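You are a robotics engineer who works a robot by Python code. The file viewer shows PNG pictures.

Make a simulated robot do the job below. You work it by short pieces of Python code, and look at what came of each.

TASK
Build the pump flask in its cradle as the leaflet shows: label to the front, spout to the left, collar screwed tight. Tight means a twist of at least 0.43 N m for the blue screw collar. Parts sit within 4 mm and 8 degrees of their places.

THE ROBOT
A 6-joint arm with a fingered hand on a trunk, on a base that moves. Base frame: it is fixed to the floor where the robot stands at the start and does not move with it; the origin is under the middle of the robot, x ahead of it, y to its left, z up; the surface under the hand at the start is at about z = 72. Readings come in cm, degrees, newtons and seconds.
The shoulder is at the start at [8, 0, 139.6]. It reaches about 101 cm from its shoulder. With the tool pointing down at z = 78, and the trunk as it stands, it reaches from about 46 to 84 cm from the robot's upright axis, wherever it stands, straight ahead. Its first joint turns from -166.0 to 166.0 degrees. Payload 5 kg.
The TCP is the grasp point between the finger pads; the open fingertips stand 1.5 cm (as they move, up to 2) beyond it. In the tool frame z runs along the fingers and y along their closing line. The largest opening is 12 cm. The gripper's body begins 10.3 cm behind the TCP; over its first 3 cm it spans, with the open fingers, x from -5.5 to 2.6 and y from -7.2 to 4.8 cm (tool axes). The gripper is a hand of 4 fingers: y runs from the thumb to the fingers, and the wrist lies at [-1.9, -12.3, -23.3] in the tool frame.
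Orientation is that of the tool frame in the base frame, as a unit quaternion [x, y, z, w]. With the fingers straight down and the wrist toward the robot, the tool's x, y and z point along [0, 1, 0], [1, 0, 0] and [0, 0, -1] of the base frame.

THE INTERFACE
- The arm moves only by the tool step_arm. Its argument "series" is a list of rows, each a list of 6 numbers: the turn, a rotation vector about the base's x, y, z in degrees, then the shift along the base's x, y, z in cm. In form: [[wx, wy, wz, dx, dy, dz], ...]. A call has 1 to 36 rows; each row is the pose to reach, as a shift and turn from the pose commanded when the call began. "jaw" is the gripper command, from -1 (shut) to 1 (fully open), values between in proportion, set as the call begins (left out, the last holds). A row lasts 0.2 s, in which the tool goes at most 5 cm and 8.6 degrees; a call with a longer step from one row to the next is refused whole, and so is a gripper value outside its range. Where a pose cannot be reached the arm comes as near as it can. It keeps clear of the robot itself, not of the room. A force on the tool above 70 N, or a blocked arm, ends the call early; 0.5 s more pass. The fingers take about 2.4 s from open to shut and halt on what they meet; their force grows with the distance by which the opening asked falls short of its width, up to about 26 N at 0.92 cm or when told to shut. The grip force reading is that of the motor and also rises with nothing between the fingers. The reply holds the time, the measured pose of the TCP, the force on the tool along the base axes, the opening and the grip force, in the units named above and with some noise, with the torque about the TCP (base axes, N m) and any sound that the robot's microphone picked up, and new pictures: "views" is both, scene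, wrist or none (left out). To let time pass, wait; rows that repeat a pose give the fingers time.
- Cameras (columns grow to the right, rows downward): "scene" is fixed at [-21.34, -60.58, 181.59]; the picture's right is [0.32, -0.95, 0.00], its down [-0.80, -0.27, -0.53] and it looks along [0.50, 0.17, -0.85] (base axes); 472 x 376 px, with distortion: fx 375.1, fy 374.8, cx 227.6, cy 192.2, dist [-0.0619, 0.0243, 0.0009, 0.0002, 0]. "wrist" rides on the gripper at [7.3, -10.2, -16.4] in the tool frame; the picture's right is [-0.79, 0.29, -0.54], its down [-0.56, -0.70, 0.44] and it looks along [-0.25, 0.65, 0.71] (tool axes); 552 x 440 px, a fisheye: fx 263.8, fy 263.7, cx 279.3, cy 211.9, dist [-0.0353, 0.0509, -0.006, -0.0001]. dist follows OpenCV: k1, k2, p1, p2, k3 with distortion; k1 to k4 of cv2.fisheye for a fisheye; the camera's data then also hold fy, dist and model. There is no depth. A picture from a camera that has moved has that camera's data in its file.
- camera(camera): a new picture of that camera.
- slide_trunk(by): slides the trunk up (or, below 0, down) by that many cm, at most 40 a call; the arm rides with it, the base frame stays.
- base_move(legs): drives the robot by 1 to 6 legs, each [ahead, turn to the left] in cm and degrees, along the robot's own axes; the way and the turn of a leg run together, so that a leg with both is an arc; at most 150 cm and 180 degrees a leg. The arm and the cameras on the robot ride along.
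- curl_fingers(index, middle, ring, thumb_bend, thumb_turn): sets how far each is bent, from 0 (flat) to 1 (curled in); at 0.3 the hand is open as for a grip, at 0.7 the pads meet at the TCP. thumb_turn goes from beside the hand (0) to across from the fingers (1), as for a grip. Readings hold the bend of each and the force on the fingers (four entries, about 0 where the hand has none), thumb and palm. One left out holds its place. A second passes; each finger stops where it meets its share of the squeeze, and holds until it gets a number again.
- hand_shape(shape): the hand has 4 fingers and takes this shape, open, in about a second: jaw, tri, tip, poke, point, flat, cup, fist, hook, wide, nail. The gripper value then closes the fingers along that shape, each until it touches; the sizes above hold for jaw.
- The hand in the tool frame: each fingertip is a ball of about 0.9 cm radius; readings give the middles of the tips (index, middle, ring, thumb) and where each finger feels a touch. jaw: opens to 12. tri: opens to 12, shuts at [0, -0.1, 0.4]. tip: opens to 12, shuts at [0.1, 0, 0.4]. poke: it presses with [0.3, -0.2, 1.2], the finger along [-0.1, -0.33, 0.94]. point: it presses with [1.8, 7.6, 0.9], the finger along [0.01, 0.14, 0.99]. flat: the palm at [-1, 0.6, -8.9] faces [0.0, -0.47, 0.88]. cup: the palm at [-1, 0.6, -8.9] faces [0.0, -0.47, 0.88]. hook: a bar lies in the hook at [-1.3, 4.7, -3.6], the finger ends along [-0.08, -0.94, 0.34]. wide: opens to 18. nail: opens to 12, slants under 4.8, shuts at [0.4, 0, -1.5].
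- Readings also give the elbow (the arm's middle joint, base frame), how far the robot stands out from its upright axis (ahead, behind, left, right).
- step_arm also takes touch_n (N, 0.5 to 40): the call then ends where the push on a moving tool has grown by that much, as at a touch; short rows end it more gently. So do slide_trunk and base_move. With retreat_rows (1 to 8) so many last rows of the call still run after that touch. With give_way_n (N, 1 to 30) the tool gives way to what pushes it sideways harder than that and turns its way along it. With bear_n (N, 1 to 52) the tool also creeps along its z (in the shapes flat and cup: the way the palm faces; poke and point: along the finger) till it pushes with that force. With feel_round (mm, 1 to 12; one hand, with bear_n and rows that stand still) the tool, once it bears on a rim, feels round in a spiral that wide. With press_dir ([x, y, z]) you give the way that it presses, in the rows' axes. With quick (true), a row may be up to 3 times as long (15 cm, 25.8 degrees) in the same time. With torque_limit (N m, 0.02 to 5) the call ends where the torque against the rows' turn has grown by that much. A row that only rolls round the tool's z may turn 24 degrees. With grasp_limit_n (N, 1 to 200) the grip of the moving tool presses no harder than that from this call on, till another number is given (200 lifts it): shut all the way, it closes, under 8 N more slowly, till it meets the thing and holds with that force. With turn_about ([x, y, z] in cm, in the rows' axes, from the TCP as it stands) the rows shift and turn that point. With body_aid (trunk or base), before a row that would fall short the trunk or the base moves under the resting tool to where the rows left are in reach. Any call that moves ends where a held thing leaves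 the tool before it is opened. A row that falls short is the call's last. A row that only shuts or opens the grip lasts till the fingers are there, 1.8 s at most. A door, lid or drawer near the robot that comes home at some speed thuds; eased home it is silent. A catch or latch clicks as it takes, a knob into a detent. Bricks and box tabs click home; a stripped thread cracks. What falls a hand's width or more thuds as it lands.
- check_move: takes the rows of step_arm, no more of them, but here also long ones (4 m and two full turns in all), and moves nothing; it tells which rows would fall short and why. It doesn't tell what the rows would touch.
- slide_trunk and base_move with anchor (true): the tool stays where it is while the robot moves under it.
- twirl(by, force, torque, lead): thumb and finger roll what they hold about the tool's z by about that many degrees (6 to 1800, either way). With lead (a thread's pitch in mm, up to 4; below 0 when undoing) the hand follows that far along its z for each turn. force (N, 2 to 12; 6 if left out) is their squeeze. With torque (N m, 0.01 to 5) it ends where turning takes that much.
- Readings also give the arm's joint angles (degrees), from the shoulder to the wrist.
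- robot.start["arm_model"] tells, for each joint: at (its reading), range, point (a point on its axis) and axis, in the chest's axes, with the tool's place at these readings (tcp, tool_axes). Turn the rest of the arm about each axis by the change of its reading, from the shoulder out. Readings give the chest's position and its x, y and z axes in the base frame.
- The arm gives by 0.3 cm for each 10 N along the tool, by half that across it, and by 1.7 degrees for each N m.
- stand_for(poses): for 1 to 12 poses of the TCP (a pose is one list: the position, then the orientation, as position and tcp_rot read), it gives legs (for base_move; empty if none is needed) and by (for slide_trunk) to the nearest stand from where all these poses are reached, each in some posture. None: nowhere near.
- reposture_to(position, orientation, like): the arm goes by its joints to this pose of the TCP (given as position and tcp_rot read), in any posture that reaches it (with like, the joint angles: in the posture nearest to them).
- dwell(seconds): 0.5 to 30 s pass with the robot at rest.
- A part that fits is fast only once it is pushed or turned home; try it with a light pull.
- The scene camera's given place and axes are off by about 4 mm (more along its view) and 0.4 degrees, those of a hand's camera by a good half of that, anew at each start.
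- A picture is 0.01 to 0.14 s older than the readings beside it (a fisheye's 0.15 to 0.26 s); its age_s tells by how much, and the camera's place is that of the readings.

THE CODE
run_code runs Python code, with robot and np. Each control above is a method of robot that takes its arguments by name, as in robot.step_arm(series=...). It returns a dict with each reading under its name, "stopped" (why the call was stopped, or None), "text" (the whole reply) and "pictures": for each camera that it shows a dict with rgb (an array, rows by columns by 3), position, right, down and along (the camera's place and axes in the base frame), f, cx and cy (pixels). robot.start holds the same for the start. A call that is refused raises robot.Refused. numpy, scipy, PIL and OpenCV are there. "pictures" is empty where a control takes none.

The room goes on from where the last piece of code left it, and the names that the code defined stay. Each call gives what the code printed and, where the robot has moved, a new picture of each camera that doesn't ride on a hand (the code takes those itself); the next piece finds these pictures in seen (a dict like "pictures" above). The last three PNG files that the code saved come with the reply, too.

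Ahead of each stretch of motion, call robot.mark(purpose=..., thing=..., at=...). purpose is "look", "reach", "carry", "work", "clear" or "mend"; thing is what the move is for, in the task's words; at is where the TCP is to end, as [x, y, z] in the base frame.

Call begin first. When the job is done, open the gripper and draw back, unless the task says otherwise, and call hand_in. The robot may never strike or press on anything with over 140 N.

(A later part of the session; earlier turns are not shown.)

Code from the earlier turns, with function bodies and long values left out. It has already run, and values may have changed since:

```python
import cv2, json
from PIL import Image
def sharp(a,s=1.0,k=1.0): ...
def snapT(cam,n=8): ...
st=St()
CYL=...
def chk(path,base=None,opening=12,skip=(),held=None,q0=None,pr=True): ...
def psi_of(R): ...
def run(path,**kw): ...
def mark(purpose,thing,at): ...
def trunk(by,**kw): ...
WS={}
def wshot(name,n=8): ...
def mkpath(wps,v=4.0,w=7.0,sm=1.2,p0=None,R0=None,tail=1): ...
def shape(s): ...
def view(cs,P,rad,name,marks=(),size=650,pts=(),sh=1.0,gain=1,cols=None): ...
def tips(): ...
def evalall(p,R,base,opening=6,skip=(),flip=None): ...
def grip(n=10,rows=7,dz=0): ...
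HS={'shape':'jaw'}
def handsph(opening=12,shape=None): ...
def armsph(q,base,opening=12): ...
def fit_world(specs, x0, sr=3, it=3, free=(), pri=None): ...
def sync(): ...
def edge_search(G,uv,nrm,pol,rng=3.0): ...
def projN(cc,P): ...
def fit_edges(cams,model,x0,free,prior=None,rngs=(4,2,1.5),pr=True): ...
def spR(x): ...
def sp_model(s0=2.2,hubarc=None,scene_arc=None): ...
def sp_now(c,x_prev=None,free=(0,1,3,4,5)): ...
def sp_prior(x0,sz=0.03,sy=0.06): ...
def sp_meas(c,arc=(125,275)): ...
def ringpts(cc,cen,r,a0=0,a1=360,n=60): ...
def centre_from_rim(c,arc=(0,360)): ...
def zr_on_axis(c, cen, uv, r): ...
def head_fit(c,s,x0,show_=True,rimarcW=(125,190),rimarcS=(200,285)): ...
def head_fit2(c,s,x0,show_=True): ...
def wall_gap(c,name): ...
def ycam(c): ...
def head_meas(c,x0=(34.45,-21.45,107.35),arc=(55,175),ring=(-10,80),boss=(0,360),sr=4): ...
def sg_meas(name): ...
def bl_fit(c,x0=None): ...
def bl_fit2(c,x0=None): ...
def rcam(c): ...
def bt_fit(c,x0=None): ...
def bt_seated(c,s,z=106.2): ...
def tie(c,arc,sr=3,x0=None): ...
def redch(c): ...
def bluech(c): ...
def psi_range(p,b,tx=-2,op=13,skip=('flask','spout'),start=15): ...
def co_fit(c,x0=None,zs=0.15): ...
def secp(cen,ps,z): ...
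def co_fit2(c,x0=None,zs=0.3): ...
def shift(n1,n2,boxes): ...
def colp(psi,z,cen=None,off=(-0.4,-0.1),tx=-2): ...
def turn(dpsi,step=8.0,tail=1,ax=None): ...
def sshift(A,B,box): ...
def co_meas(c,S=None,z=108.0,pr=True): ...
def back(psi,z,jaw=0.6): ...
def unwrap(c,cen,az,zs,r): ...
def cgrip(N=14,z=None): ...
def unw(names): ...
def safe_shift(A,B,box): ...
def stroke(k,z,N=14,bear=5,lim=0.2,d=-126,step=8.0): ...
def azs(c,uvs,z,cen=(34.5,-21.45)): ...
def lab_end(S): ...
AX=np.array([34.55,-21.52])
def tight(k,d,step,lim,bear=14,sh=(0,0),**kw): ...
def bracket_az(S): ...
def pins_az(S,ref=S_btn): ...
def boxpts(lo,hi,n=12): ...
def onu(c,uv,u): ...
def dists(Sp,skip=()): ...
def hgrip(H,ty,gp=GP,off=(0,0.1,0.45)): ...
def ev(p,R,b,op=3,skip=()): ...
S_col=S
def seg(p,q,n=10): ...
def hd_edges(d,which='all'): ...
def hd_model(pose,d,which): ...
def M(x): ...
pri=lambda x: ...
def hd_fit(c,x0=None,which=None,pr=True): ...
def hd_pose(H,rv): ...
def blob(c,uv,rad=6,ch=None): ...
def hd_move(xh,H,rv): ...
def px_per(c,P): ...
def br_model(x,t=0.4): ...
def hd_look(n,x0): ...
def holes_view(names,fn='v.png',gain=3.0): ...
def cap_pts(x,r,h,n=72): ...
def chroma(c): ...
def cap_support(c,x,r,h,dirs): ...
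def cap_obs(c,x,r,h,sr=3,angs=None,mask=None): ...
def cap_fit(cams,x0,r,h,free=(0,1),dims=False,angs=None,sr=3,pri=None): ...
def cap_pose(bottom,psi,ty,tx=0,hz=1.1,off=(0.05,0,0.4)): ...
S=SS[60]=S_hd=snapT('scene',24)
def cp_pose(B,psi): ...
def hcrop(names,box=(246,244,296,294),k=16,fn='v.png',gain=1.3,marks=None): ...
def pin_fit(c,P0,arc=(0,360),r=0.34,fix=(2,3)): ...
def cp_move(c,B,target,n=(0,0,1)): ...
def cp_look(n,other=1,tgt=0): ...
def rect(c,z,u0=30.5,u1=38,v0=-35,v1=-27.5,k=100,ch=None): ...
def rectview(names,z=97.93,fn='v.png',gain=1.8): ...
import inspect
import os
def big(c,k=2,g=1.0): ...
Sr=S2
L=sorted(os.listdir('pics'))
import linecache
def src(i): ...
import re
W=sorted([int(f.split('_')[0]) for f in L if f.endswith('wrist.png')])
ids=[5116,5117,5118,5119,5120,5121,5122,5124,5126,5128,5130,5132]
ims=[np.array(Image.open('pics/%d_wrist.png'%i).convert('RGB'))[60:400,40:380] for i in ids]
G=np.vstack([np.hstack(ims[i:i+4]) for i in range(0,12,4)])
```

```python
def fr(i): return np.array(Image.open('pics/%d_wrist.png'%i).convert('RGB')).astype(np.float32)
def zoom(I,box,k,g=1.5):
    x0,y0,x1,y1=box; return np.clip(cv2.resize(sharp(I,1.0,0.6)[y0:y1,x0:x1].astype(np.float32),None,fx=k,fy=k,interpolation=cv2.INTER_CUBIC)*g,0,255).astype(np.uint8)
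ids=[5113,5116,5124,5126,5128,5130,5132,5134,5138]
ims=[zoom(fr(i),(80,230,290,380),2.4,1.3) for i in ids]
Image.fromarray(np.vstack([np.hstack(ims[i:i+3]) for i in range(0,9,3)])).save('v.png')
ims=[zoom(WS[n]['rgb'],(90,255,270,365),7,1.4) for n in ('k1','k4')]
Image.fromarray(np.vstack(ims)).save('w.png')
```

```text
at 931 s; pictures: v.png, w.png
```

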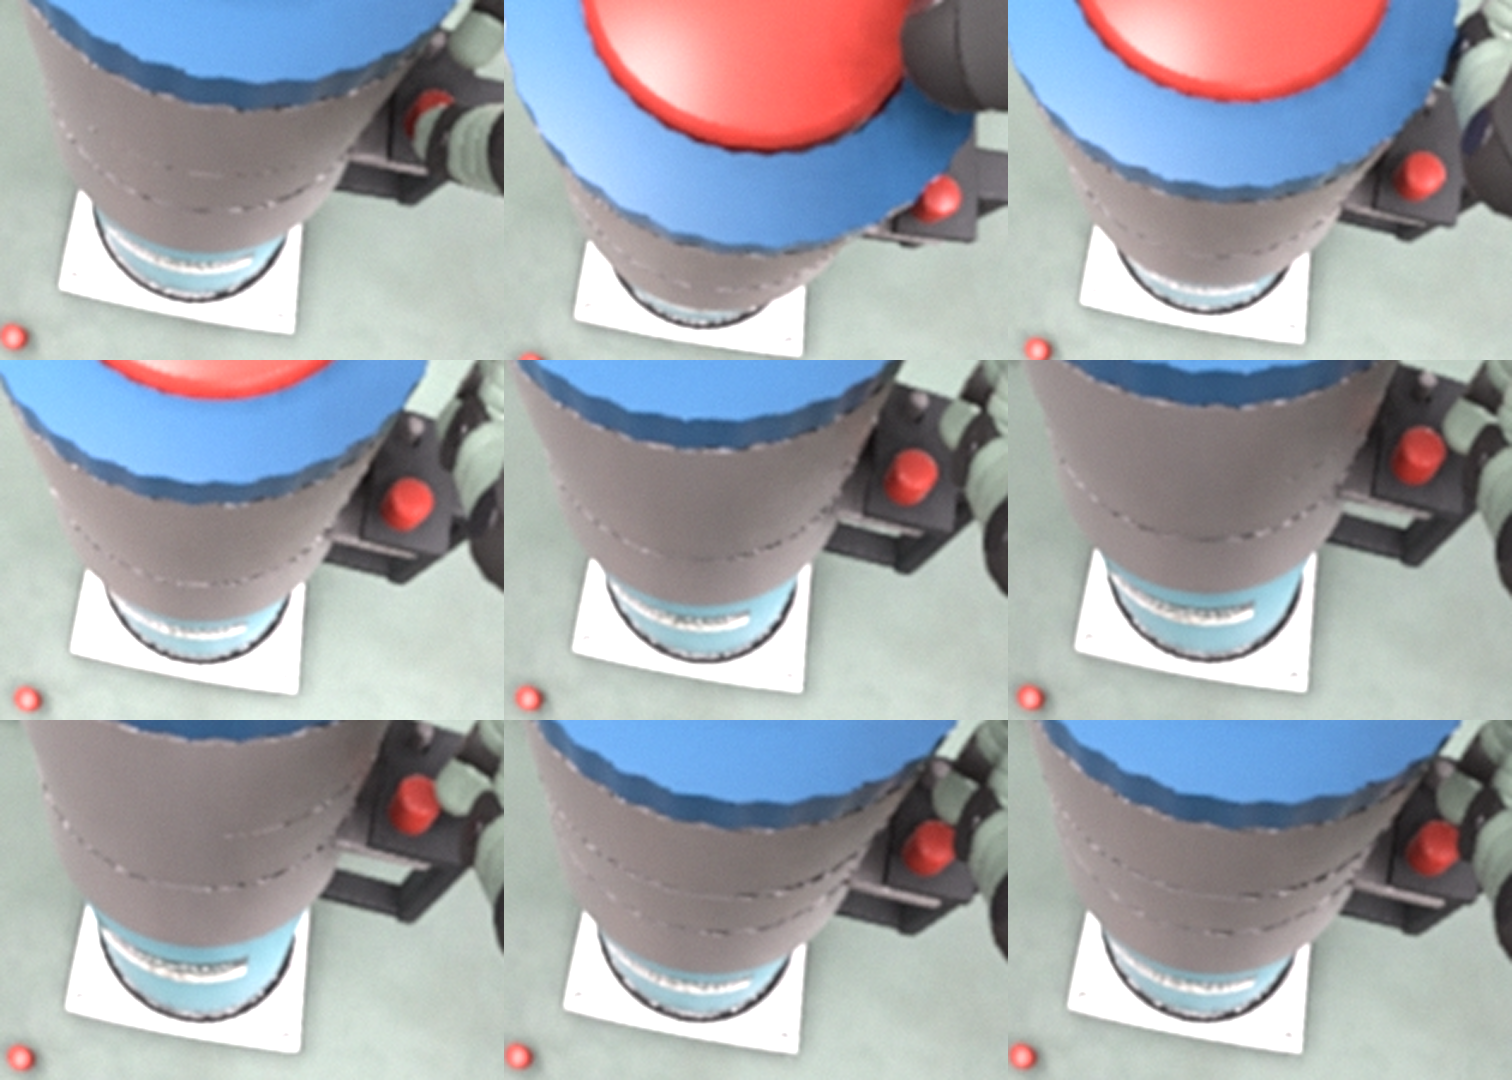

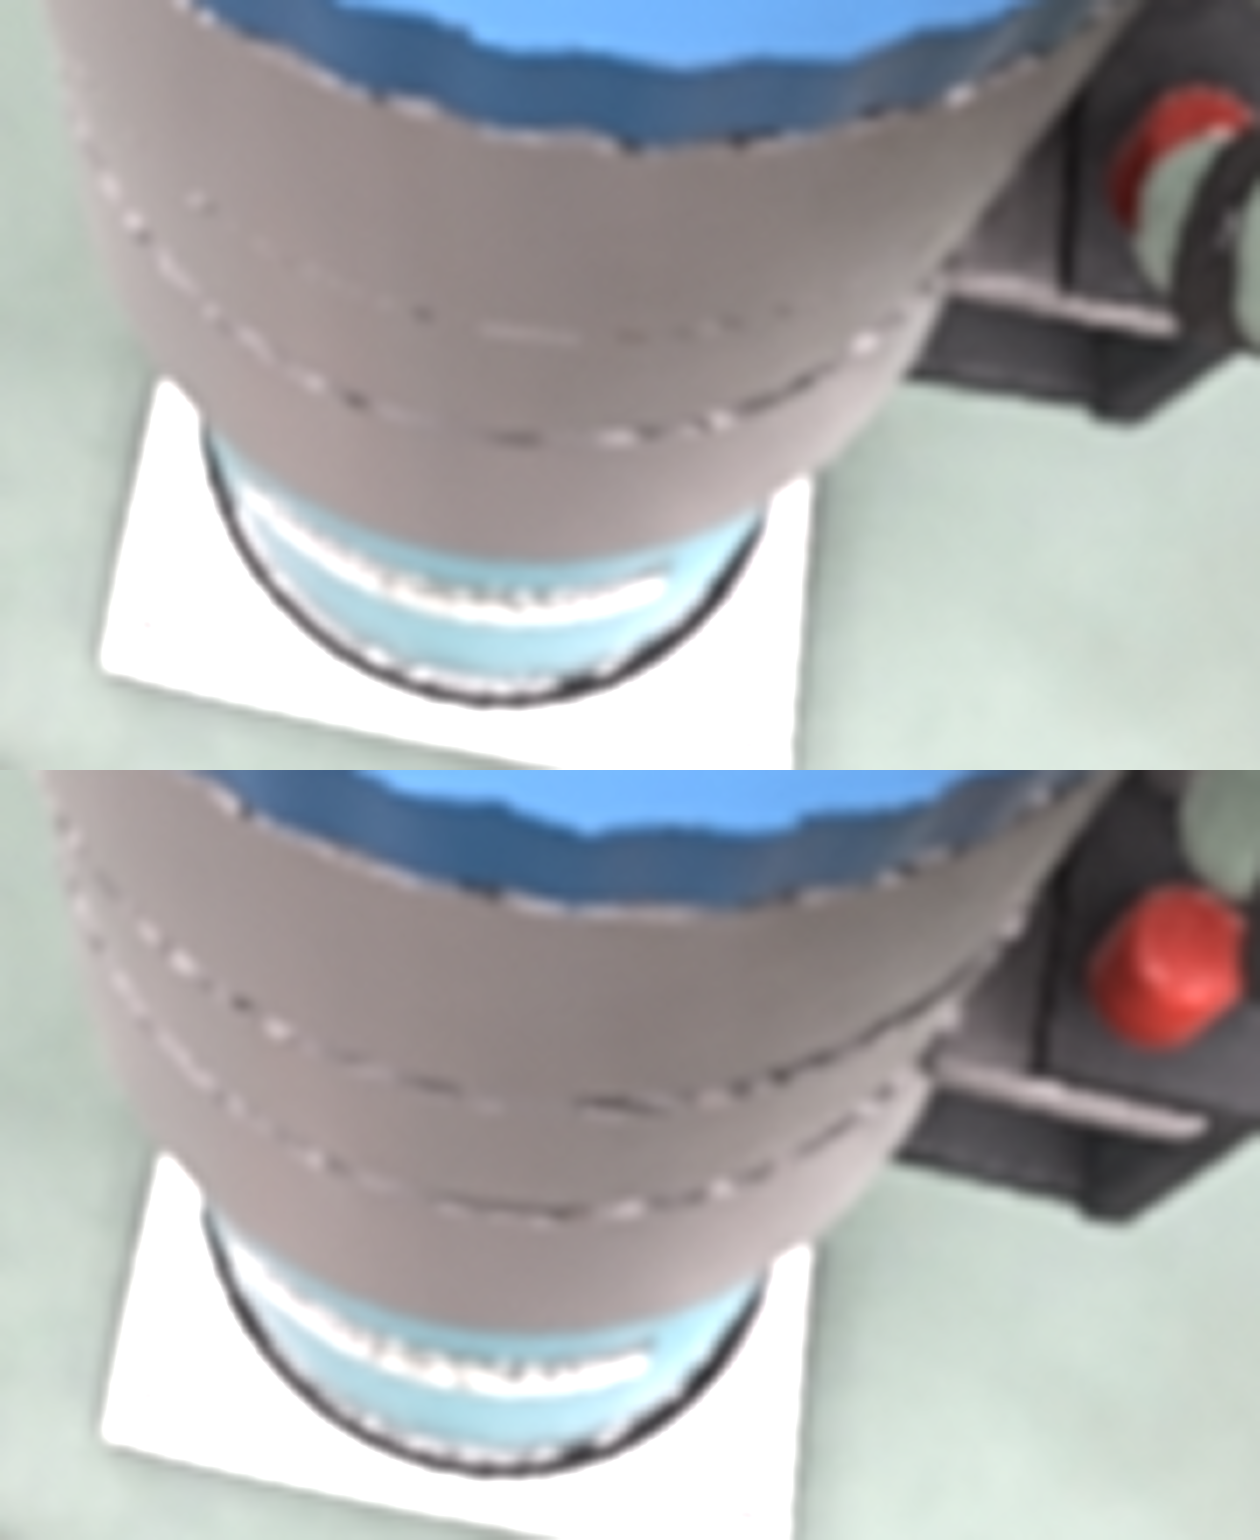

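```python
def findheard(o,name,depth=0,out=None):
    if isinstance(o,dict):
        if 'heard' in o and 'clock' in o: out.append((name,o['clock'],o['heard']))
        elif depth<2:
            for k,v in list(o.items())[:400]: findheard(v,name+'.'+str(k),depth+1,out)
    elif isinstance(o,(list,tuple)) and depth<2:
        for i,v in enumerate(o[:400]): findheard(v,name+'[%d]'%i,depth+1,out)
out=[]
for k,v in list(globals().items()):
    if not k.startswith('__') and k!='out': findheard(v,k,0,out)
print(out)
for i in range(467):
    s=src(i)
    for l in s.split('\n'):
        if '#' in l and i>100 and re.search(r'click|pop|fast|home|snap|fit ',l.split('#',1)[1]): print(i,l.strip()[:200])
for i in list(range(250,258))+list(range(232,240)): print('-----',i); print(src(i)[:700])
```

```text
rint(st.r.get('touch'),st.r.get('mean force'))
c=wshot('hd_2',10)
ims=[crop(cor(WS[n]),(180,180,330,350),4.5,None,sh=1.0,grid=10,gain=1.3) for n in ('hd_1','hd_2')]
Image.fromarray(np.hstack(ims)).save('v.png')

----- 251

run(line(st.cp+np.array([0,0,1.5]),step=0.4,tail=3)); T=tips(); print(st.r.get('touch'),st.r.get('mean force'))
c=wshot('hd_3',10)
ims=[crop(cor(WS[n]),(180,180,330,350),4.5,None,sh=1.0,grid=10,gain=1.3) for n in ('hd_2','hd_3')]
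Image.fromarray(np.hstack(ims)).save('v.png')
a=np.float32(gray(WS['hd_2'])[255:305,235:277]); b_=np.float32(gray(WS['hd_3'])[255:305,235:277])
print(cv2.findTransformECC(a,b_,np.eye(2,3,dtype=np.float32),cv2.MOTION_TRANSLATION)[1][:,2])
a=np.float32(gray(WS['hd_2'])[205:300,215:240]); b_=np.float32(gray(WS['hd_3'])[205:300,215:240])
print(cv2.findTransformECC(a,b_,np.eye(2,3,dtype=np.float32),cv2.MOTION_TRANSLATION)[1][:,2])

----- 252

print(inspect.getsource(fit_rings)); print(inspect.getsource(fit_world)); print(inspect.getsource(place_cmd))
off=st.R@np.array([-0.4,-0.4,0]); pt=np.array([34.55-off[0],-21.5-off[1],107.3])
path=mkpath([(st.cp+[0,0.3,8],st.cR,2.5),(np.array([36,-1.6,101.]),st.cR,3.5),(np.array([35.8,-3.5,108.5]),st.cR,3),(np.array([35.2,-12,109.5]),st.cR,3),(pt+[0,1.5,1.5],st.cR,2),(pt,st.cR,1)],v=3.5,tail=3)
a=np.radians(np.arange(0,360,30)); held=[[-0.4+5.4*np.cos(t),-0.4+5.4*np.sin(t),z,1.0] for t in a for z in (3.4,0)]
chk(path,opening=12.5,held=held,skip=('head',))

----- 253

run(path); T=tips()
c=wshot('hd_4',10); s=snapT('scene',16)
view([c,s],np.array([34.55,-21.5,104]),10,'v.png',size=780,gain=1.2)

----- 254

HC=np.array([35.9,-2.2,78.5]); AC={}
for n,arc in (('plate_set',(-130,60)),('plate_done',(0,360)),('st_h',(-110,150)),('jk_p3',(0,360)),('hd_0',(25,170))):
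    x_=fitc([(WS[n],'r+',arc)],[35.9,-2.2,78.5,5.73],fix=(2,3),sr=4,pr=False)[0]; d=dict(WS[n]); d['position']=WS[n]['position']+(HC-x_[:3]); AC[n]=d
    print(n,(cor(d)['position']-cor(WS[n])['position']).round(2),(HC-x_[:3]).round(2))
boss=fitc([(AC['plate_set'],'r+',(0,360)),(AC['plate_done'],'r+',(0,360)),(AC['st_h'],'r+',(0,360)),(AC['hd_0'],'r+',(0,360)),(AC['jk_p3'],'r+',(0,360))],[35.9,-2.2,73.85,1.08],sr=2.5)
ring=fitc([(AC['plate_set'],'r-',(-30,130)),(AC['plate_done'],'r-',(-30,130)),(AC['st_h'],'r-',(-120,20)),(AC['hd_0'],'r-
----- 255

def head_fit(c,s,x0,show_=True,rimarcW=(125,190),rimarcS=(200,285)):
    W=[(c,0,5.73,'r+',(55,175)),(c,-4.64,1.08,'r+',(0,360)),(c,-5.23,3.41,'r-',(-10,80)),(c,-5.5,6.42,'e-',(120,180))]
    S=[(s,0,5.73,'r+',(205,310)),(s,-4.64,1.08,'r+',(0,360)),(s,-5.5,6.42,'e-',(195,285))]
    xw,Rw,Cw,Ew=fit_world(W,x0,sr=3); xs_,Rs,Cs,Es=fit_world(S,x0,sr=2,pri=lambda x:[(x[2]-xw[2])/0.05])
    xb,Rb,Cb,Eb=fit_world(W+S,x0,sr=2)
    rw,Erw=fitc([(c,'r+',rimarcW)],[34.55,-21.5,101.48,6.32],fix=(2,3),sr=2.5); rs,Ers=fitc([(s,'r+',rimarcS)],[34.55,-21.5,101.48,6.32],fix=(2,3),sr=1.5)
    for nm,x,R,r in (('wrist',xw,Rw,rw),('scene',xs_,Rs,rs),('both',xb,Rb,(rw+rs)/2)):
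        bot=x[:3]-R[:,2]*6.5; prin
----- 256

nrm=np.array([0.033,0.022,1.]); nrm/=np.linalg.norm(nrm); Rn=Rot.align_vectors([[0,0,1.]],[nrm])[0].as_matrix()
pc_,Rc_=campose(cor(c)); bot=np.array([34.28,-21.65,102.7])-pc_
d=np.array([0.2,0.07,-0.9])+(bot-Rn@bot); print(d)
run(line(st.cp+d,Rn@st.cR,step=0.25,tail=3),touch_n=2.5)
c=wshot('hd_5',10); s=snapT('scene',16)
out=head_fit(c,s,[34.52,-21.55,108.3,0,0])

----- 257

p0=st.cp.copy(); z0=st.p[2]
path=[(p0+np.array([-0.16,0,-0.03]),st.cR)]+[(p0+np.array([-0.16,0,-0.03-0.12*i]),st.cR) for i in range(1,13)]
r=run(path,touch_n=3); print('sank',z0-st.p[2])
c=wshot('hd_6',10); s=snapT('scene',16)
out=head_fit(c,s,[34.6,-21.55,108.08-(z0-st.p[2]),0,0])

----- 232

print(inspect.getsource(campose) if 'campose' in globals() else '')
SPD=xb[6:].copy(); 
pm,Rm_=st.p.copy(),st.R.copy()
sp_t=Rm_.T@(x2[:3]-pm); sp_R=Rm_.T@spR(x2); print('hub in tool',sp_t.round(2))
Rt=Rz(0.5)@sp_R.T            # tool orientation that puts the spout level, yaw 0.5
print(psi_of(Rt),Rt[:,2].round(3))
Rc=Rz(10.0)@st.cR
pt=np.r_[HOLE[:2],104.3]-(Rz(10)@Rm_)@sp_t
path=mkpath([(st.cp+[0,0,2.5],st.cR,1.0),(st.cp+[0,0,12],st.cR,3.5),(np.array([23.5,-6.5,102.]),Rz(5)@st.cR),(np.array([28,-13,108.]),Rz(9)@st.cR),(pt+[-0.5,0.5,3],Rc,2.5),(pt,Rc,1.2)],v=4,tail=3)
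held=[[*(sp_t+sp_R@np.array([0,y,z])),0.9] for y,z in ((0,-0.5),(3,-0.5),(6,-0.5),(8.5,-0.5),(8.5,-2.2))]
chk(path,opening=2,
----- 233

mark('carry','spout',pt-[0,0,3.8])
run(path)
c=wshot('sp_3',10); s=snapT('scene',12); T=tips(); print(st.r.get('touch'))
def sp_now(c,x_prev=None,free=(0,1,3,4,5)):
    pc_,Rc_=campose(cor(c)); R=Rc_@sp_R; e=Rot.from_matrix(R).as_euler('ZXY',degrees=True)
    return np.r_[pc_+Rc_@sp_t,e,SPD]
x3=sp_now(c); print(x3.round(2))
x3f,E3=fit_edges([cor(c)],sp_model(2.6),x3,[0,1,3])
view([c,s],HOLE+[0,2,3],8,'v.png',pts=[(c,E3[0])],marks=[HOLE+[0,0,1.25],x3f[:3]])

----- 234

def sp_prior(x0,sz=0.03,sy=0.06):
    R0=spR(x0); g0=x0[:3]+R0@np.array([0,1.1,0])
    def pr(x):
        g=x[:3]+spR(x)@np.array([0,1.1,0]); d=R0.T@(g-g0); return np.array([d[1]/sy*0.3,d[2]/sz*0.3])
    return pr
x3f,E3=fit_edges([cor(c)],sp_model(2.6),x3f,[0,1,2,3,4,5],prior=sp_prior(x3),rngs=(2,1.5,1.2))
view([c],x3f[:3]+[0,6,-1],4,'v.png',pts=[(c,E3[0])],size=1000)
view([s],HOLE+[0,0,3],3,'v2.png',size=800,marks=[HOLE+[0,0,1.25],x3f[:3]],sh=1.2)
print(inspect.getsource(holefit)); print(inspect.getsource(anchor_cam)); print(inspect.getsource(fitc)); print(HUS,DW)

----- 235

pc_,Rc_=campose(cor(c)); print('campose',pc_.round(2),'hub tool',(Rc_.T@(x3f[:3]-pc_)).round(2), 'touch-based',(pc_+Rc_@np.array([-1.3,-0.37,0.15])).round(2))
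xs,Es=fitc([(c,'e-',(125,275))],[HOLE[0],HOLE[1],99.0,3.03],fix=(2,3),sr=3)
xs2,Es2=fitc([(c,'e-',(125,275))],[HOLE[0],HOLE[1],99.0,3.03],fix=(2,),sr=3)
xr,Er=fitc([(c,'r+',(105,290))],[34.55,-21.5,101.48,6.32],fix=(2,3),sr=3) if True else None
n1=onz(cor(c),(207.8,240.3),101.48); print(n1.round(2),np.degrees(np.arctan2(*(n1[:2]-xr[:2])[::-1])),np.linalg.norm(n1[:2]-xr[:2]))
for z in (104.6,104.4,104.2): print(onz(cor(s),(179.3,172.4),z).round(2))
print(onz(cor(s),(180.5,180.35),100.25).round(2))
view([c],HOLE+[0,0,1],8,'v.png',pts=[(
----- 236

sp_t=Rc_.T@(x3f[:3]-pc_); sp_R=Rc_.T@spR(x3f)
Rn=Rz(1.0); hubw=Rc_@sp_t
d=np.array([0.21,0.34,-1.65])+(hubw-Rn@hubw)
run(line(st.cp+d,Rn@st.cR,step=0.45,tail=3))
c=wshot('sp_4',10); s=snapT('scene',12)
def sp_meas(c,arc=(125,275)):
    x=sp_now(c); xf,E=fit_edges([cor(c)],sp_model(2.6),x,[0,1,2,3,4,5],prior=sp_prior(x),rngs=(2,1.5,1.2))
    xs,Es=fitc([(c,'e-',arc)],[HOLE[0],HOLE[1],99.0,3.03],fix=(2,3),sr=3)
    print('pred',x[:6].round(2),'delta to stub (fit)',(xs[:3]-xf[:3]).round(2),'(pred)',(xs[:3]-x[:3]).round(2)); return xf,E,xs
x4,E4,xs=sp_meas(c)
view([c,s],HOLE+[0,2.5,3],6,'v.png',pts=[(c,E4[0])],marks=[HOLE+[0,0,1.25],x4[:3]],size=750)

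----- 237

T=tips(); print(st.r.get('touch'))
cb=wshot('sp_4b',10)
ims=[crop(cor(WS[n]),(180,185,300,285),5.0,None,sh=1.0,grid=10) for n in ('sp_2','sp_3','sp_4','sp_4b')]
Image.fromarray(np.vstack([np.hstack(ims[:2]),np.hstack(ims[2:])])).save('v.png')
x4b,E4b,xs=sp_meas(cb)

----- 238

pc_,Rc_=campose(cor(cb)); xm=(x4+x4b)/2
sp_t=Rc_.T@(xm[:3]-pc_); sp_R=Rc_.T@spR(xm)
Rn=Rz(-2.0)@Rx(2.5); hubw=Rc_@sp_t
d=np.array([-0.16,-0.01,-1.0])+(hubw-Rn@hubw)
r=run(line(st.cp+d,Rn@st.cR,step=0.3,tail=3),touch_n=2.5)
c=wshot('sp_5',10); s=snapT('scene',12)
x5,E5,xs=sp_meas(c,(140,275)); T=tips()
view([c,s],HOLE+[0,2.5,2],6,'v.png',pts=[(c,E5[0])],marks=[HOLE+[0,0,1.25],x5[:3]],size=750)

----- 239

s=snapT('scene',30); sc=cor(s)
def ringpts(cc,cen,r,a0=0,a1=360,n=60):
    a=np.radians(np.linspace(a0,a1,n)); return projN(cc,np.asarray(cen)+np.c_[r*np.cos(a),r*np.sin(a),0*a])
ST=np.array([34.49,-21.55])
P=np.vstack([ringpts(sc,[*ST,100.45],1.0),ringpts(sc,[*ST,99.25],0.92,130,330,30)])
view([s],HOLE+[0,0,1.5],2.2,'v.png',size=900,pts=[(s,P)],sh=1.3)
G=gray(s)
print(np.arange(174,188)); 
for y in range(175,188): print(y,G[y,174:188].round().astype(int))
at 931 s; pictures: none, as the robot has not moved
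```

```python
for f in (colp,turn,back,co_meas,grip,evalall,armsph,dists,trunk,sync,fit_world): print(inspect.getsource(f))
print(AX,CYL)
for k in ('co_43','co_46','co_47','hd_4','hd_9'): print(k,WS[k]['p'],round(psi_of(WS[k]['R']),1),WS[k]['R'][:,2].round(3),WS[k]['base'],WS[k]['q'].round(0))
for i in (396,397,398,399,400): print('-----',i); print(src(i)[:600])
```

```text
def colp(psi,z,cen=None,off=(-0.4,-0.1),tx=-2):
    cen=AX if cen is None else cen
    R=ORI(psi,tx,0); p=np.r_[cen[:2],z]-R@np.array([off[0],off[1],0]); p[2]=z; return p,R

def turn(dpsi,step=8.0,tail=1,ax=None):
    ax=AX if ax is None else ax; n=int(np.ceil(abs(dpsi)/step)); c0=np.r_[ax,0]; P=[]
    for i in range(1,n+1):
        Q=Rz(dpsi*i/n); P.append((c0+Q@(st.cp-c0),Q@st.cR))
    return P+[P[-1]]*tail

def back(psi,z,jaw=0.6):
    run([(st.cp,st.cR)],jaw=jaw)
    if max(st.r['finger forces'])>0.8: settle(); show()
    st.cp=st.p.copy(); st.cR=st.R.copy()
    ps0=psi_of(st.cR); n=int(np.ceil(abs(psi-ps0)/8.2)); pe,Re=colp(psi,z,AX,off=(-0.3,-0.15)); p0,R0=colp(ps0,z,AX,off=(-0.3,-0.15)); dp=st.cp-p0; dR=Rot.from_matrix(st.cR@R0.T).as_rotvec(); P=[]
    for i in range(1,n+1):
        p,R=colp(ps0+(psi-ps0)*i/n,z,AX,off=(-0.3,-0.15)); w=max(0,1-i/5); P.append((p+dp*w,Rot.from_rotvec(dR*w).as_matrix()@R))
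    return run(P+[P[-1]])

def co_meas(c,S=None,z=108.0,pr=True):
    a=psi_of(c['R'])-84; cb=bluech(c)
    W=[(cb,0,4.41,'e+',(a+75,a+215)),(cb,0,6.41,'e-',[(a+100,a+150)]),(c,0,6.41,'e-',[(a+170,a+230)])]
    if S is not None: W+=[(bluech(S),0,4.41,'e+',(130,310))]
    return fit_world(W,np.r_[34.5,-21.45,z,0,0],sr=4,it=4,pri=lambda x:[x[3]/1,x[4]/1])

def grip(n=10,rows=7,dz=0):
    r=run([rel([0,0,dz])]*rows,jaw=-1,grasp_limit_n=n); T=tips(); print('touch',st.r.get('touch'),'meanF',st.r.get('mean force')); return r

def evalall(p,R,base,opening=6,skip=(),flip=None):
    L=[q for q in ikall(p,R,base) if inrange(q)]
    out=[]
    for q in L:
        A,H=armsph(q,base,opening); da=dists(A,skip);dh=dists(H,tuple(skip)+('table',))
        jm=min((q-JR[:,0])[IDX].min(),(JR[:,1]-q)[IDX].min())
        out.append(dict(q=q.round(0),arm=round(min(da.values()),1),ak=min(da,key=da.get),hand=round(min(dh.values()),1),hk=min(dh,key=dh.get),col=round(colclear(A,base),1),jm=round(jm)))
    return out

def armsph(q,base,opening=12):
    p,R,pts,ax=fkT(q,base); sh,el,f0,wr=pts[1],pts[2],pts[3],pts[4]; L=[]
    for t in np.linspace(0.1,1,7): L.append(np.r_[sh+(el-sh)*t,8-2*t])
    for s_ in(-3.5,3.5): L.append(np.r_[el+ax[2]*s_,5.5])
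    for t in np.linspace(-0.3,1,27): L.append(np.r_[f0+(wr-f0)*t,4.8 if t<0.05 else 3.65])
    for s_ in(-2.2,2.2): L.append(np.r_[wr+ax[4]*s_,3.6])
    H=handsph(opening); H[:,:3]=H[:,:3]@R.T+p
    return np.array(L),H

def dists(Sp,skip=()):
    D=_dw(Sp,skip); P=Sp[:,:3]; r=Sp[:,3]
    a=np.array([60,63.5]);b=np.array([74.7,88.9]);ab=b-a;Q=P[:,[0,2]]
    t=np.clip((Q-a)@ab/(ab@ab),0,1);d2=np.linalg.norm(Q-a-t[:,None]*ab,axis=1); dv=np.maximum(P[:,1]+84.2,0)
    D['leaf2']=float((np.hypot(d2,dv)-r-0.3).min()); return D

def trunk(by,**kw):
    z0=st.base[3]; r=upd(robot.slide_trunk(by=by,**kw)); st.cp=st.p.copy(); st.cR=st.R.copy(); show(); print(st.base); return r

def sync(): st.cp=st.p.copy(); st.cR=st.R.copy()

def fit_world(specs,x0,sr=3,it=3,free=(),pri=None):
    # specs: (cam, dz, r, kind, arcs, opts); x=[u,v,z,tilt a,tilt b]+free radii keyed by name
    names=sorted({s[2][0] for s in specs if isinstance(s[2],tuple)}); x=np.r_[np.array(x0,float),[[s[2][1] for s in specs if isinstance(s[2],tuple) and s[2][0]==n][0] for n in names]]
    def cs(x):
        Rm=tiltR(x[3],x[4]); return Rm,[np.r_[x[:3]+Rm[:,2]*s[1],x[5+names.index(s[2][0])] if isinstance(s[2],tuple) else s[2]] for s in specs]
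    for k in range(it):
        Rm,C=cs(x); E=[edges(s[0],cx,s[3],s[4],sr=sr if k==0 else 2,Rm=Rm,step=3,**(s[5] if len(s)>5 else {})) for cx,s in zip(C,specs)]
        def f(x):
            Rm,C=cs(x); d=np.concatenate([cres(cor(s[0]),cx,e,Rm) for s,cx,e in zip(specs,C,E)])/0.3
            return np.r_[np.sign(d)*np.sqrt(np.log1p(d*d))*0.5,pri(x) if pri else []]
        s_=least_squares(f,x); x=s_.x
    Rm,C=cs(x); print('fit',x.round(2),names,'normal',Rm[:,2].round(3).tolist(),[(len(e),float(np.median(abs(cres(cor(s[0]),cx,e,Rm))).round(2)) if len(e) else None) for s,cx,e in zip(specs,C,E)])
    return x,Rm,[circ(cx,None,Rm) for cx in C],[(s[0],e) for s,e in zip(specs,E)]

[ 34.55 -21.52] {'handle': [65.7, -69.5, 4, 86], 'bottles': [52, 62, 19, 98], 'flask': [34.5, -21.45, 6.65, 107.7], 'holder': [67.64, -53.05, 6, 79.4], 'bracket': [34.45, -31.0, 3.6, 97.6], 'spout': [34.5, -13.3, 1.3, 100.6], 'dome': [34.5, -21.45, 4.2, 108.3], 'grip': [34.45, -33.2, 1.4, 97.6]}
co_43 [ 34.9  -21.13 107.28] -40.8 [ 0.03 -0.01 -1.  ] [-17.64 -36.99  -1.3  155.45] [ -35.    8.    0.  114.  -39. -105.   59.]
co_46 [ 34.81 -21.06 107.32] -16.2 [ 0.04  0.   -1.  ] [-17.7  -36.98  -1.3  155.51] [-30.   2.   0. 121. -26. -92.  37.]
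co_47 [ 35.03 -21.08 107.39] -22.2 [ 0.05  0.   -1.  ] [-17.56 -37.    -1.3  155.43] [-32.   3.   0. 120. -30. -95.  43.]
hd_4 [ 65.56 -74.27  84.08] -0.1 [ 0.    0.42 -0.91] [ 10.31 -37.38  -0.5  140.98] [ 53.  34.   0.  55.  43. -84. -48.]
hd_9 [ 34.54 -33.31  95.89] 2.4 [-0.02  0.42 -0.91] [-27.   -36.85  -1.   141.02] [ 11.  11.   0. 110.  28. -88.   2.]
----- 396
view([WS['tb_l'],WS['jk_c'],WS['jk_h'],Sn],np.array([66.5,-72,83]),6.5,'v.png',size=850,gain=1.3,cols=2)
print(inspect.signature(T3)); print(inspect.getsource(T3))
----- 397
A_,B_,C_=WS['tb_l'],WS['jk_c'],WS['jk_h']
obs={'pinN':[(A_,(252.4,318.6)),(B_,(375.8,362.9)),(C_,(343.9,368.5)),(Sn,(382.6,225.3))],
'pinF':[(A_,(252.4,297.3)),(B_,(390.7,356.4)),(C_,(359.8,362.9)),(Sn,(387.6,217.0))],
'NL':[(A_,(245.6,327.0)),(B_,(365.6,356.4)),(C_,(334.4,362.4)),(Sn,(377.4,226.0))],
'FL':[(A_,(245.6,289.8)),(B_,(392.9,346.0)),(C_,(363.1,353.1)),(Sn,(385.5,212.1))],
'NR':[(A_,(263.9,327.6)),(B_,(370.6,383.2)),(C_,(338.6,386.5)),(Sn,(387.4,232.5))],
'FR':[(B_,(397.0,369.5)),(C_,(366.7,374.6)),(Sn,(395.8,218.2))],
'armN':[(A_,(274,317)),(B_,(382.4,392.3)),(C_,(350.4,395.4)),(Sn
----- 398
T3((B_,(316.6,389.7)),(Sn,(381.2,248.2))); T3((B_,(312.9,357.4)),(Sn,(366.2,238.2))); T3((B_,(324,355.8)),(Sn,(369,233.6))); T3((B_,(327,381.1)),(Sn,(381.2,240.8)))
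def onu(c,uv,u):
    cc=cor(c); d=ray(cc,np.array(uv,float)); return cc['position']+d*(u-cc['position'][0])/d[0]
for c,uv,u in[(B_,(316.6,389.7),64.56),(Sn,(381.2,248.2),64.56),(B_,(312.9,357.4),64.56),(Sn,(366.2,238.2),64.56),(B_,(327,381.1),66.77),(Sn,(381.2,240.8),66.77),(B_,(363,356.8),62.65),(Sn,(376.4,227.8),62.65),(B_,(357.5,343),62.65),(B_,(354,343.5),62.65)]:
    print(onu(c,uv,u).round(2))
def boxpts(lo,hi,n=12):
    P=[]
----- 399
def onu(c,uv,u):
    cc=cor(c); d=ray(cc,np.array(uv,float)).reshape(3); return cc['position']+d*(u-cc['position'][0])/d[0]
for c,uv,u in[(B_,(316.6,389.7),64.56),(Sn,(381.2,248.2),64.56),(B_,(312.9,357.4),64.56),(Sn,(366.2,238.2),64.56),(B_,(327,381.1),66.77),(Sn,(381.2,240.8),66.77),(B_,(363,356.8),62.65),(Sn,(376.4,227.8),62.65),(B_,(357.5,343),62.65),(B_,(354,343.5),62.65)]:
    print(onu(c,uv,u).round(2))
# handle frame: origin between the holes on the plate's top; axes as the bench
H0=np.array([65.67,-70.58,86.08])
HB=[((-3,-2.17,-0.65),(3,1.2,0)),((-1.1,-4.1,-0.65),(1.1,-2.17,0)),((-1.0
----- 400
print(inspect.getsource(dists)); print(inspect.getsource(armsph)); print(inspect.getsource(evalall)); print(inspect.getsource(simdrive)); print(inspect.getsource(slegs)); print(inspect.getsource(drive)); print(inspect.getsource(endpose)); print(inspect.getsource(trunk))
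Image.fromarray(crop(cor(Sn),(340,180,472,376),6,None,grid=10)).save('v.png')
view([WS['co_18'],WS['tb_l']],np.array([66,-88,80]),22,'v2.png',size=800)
at 931 s; pictures: none, as the robot has not moved
```

```python
def colfit(c,z=107.7):
    cb=bluech(c)
    W=[(cb,0,4.41,'e+',(120,300)),(cb,0,6.41,'e-',[(-30,100)])]
    return fit_world(W,np.r_[34.5,-21.45,z,0,0],sr=4,it=4,pri=lambda x:[x[3]/3,x[4]/3])
for n in ('k0','k1','k4'): x_,Rm,C,E=colfit(WS[n])
rectview(['k1','k4'],z=97.93,gain=1.5)
for ps in (-45,-30,-15,0,15,30):
    for zt in (141,148,155.5):
        p,R=colp(ps,107.0,AX,off=(-0.3,-0.15)); b=np.r_[st.base[:3],zt]
        print(ps,zt,ev(p,R,b,13.5,('flask','dome')))
print('collar shift scene',safe_shift(S_hd,Sr,(152,140,204,166)),safe_shift(S_col,Sr,(152,140,204,166)))
```

```text
fit [ 34.55 -21.48 107.64  -0.23  -0.1 ] [] normal [-0.002, 0.004, 1.0] [(60, 0.13), (44, 0.14)]
fit [ 34.6  -21.4  107.84  -0.23  -0.13] [] normal [-0.002, 0.004, 1.0] [(60, 0.13), (44, 0.25)]
fit [ 34.75 -21.36 107.57  -0.24  -0.18] [] normal [-0.003, 0.004, 1.0] [(60, 0.25), (44, 0.24)]
-45 141 -
Traceback (most recent call last):
  File "code403", line 4, in ev
    L=evalall(p,R,b,op,skip); L=[l for l in L if l['q'][5]<0]
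  File "code30", line 11, in evalall
    A,H=armsph(q,base,opening); da=dists(A,skip);dh=dists(H,tuple(skip)+('table',))
        ~~~~~~^^^^^^^^^^^^^^^^
  File "code86", line 8, in armsph
    H=handsph(opening); H[:,:3]=H[:,:3]@R.T+p
  File "code84", line 6, in handsph
    act={'jaw':(0.8,-1.4,-3.6),'wide':(0.8,-1.4,-3.6),'tri':(1.1,-1.15),'tip':(0.1,),'nail':(0.25,)}[shape]
        ~~~~~~~~~~~~~~~~~~~~~~~~~~~~~~~~~~~~~~~~~~~~~~~~~~~~~~~~~~~~~~~~~~~~~~~~~~~~~~~~~~~~~~~~~~~~^^^^^^^
KeyError: 'poke'
at 931 s; pictures: v.png
```

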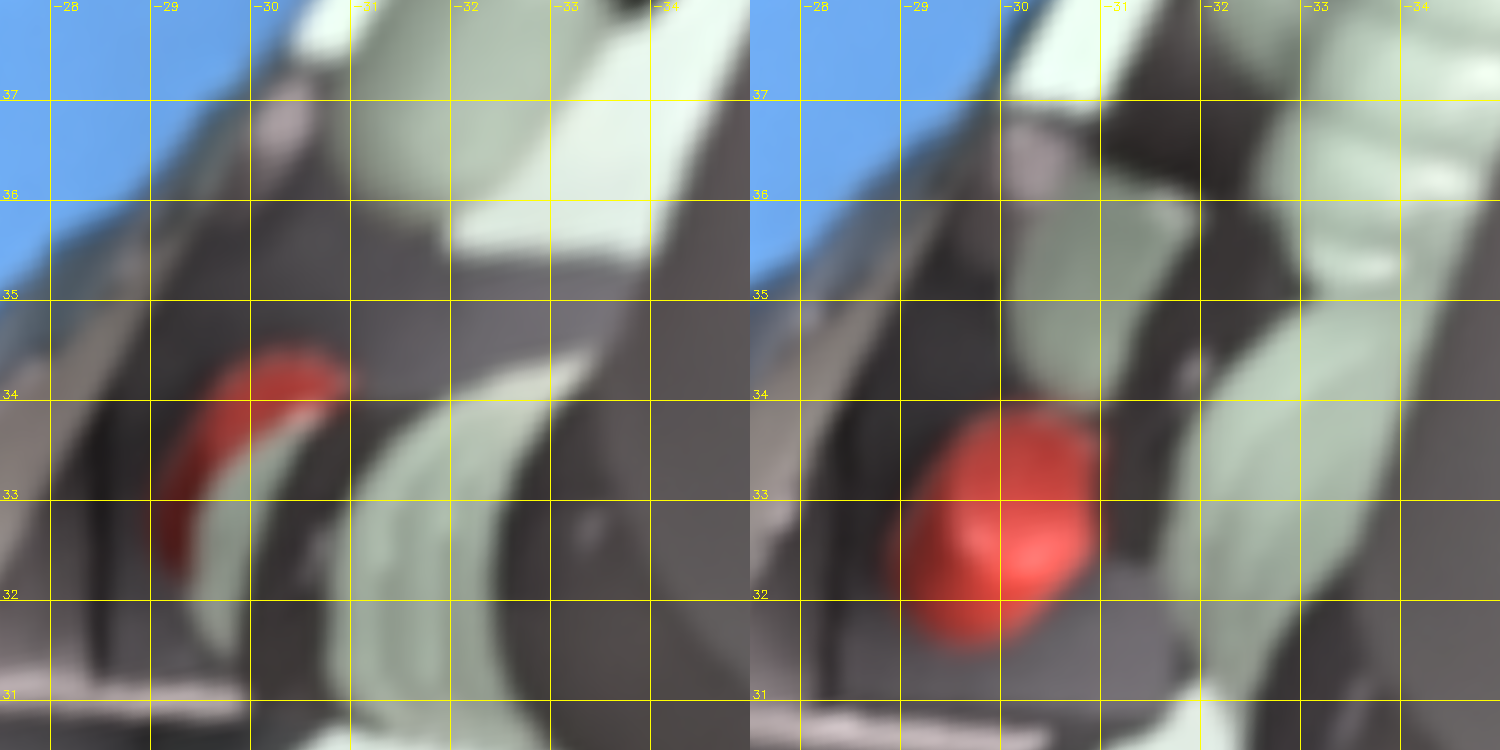

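```python
HS['shape']='wide'
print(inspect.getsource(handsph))
for ps in (-45,-30,-15,0,15,30):
    for zt in (141,148,155.5):
        p,R=colp(ps,106.5,AX,off=(-0.3,-0.15)); b=np.r_[st.base[:3],zt]
        print(ps,zt,ev(p,R,b,13.5,('flask','dome')))
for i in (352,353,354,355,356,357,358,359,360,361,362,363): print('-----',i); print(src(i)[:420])
```

```text
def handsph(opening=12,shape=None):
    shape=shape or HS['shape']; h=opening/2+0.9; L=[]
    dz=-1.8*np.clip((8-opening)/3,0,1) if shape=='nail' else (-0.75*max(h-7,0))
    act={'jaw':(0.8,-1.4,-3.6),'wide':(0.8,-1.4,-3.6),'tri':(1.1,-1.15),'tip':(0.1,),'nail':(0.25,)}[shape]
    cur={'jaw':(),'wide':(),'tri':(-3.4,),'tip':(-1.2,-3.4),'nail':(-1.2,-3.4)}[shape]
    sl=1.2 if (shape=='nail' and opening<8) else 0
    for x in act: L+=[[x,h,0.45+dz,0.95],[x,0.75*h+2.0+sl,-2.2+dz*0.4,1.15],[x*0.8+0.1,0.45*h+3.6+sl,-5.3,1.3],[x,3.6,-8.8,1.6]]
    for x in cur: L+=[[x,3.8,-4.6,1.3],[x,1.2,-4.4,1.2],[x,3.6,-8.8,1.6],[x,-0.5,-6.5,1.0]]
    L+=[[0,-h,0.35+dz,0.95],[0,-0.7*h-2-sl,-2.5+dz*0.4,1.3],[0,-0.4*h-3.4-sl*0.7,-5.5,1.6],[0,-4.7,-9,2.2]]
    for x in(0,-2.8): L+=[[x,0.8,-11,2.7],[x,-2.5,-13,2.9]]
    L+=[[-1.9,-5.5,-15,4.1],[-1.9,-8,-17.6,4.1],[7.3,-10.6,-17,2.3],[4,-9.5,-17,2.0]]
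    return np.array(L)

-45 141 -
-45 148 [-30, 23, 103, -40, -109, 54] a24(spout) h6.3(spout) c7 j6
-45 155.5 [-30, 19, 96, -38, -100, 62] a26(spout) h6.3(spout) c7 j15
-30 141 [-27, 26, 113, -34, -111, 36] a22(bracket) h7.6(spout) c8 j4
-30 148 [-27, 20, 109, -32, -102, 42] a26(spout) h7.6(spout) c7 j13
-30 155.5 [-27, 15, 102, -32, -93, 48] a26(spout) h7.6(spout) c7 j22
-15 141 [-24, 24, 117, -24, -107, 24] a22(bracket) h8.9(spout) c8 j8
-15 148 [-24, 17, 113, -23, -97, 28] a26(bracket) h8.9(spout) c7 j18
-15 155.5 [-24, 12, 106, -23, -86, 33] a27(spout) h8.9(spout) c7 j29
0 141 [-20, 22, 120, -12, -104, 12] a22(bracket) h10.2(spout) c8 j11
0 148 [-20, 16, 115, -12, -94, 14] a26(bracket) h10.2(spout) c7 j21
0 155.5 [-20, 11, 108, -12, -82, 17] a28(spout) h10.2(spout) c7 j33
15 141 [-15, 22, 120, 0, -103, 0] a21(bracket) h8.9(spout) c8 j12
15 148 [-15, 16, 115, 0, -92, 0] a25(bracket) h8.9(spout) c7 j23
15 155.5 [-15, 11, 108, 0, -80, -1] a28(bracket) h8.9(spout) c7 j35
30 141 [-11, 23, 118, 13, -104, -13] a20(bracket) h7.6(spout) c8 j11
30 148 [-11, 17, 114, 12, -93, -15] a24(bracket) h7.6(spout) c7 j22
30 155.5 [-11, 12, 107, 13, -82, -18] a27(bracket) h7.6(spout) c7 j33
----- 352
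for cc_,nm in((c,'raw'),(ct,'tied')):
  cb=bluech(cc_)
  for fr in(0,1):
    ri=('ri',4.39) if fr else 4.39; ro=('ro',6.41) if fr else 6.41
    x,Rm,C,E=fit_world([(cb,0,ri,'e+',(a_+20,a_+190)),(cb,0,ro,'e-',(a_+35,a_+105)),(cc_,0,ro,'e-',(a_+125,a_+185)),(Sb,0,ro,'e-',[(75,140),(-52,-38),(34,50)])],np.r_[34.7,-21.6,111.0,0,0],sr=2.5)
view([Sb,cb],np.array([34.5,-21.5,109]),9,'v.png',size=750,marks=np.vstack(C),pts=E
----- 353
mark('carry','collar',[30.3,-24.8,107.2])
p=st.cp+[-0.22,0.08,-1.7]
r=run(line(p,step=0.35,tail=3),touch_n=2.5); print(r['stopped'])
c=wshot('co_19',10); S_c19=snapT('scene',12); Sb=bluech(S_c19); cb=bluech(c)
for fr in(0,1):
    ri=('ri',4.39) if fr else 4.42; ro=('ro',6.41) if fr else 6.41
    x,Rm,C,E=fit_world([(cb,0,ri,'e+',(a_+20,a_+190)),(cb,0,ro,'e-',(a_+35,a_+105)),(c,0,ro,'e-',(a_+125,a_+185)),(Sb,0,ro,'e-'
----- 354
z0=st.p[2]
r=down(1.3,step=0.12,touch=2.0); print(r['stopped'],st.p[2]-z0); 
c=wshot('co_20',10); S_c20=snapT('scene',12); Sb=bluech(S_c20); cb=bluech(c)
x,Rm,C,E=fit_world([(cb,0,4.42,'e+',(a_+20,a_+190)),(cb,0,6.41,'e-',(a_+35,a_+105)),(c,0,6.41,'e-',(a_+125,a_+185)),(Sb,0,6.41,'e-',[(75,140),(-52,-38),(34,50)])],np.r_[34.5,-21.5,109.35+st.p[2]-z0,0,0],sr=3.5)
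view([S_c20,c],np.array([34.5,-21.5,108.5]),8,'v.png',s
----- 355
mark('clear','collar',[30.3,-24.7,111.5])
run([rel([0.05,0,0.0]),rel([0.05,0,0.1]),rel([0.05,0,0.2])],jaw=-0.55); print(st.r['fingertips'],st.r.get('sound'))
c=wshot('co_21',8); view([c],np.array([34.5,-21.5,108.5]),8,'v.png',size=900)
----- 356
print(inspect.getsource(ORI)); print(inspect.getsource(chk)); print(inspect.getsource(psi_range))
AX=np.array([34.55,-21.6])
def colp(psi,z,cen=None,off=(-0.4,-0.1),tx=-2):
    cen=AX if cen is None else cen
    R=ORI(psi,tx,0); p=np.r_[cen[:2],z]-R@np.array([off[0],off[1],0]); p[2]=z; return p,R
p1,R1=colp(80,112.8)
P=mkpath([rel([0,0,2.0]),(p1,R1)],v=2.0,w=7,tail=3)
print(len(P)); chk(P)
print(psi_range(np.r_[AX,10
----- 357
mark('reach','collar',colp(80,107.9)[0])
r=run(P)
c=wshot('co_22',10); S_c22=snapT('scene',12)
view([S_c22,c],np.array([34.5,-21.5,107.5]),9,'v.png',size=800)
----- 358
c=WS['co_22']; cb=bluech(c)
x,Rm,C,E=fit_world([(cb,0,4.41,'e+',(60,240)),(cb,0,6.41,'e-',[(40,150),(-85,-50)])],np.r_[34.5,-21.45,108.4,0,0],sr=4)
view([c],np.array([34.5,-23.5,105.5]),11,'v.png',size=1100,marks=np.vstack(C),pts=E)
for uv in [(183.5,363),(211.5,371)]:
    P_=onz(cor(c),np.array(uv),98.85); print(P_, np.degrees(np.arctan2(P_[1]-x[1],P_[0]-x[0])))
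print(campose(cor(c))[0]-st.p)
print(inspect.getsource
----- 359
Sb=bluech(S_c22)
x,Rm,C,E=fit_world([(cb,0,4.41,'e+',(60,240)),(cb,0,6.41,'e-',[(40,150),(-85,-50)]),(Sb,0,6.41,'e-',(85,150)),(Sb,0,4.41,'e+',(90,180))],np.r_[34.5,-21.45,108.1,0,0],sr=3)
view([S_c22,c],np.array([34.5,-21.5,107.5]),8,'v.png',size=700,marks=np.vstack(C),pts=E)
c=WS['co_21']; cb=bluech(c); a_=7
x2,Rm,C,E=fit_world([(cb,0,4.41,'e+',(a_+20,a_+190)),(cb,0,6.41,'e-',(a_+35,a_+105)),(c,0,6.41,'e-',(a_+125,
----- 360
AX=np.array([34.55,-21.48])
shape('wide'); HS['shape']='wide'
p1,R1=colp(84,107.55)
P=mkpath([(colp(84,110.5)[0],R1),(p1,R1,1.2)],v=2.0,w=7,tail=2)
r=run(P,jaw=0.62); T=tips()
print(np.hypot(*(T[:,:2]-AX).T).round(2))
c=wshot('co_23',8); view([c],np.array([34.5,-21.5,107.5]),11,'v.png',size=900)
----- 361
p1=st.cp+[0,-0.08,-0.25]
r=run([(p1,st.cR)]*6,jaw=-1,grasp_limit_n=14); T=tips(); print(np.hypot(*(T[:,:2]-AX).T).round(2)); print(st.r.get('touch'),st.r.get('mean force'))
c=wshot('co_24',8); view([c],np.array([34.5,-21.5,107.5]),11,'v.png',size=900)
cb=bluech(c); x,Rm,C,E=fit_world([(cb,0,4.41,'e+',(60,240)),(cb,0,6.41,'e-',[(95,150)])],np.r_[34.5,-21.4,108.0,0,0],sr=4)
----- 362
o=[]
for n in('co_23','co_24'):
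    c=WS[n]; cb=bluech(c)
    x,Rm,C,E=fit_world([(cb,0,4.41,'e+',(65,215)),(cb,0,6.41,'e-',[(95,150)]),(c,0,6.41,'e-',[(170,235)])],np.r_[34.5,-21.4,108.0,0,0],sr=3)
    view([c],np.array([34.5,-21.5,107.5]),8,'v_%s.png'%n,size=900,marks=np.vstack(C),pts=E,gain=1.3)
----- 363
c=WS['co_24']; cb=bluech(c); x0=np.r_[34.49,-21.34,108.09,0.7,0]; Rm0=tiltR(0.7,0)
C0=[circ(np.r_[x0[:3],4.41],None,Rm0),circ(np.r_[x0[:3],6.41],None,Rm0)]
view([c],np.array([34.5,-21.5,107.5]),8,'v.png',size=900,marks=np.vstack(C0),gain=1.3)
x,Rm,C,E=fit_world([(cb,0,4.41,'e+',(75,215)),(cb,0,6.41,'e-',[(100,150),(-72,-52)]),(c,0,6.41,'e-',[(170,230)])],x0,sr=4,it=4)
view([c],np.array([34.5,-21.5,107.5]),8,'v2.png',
at 931 s; pictures: none, as the robot has not moved
```

```python
AX=np.array([34.62,-21.40])
p1,R1=colp(-6,107.0,AX,off=(-0.3,-0.15))
mark('mend','pump head',p1)
sync()
trunk(12)
print(st.p)
if st.p[2]>112.5:
    shape('wide'); HS['shape']='wide'; sync()
    P=mkpath([(colp(-6,113.0,AX+[-0.3,-1.5],off=(-0.3,-0.15))[0],R1),(colp(-6,110.6,AX,off=(-0.3,-0.15))[0],R1,1.5)],v=3.0,w=7,tail=2)
    o=chk(P,opening=15,skip=('flask','dome'))
    if not o['bad']:
        run(P,jaw=0.68); T=tips(); print(np.hypot(*(T[:,:2]-AX).T).round(2))
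        c=wshot('m0',12); S=snapT('scene',12); SM={0:S}
        view([S,c],np.array([34.5,-21.5,104]),12,'v.png',size=800)
```

```text
t933.2 p [ 32.72 -30.   113.68] psi -17.8 z [0.119, 0.14, -0.983] F [-0.92  0.23  0.4 ] M [0.   0.   0.03] w 0.01 g 0.0 ff [0.1, 0.1, 0.1, 0.0, 0.0, 0.0] stop: None | []
[-27.03 -36.83  -1.   153.03]
[ 32.72 -30.   113.68]
t934.1 p [ 32.69 -30.08 113.86] psi -17.7 z [0.122, 0.143, -0.982] F [-0.03 -0.22  0.1 ] M [ 0.01 -0.01 -0.02] w 17.08 g 0.0 ff [0.0, 0.0, 0.1, 0.0, 0.0, 0.1] stop: None | []
[[0.81, 9.75, -1.7], [-1.5, 9.53, -1.72], [-3.46, 8.85, -1.68], [0.03, -9.5, -1.3]] [0.15, 0.17, 0.2, 0.01, 1.0]
rows 11 bad [] col 6.8 maxdq 2.8 qend [-22.  16.   0. 114. -16. -93.  20.] 
   [(('hand', 'spout'), (13.0, 8)), (('hand', 'bracket'), (14.3, 8)), (('hand', 'grip'), (16.1, 10)), (('hand', 'leaflet'), (22.1, 10)), (('arm', 'bracket'), (28.9, 10))]
t936.5 p [ 34.92 -21.13 110.57] psi -5.9 z [0.03, -0.004, -1.0] F [-0.47  0.16 -0.1 ] M [-0.03  0.    0.  ] w 15.02 g 0.0 ff [0.0, 0.0, 0.0, 0.1, 0.0, 0.1] stop: None | []
tips tool [[0.81, 8.42, -0.55], [-1.38, 8.52, -0.48], [-3.49, 8.58, -0.99], [0.01, -8.58, -0.67]]
tips world [[43.39, -21.13, 111.42], [43.26, -23.32, 111.36], [43.09, -25.42, 111.87], [26.4, -20.17, 111.03]]
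[8.77 8.85 9.38 8.31]
at 937 s; pictures: scene, v.png
```

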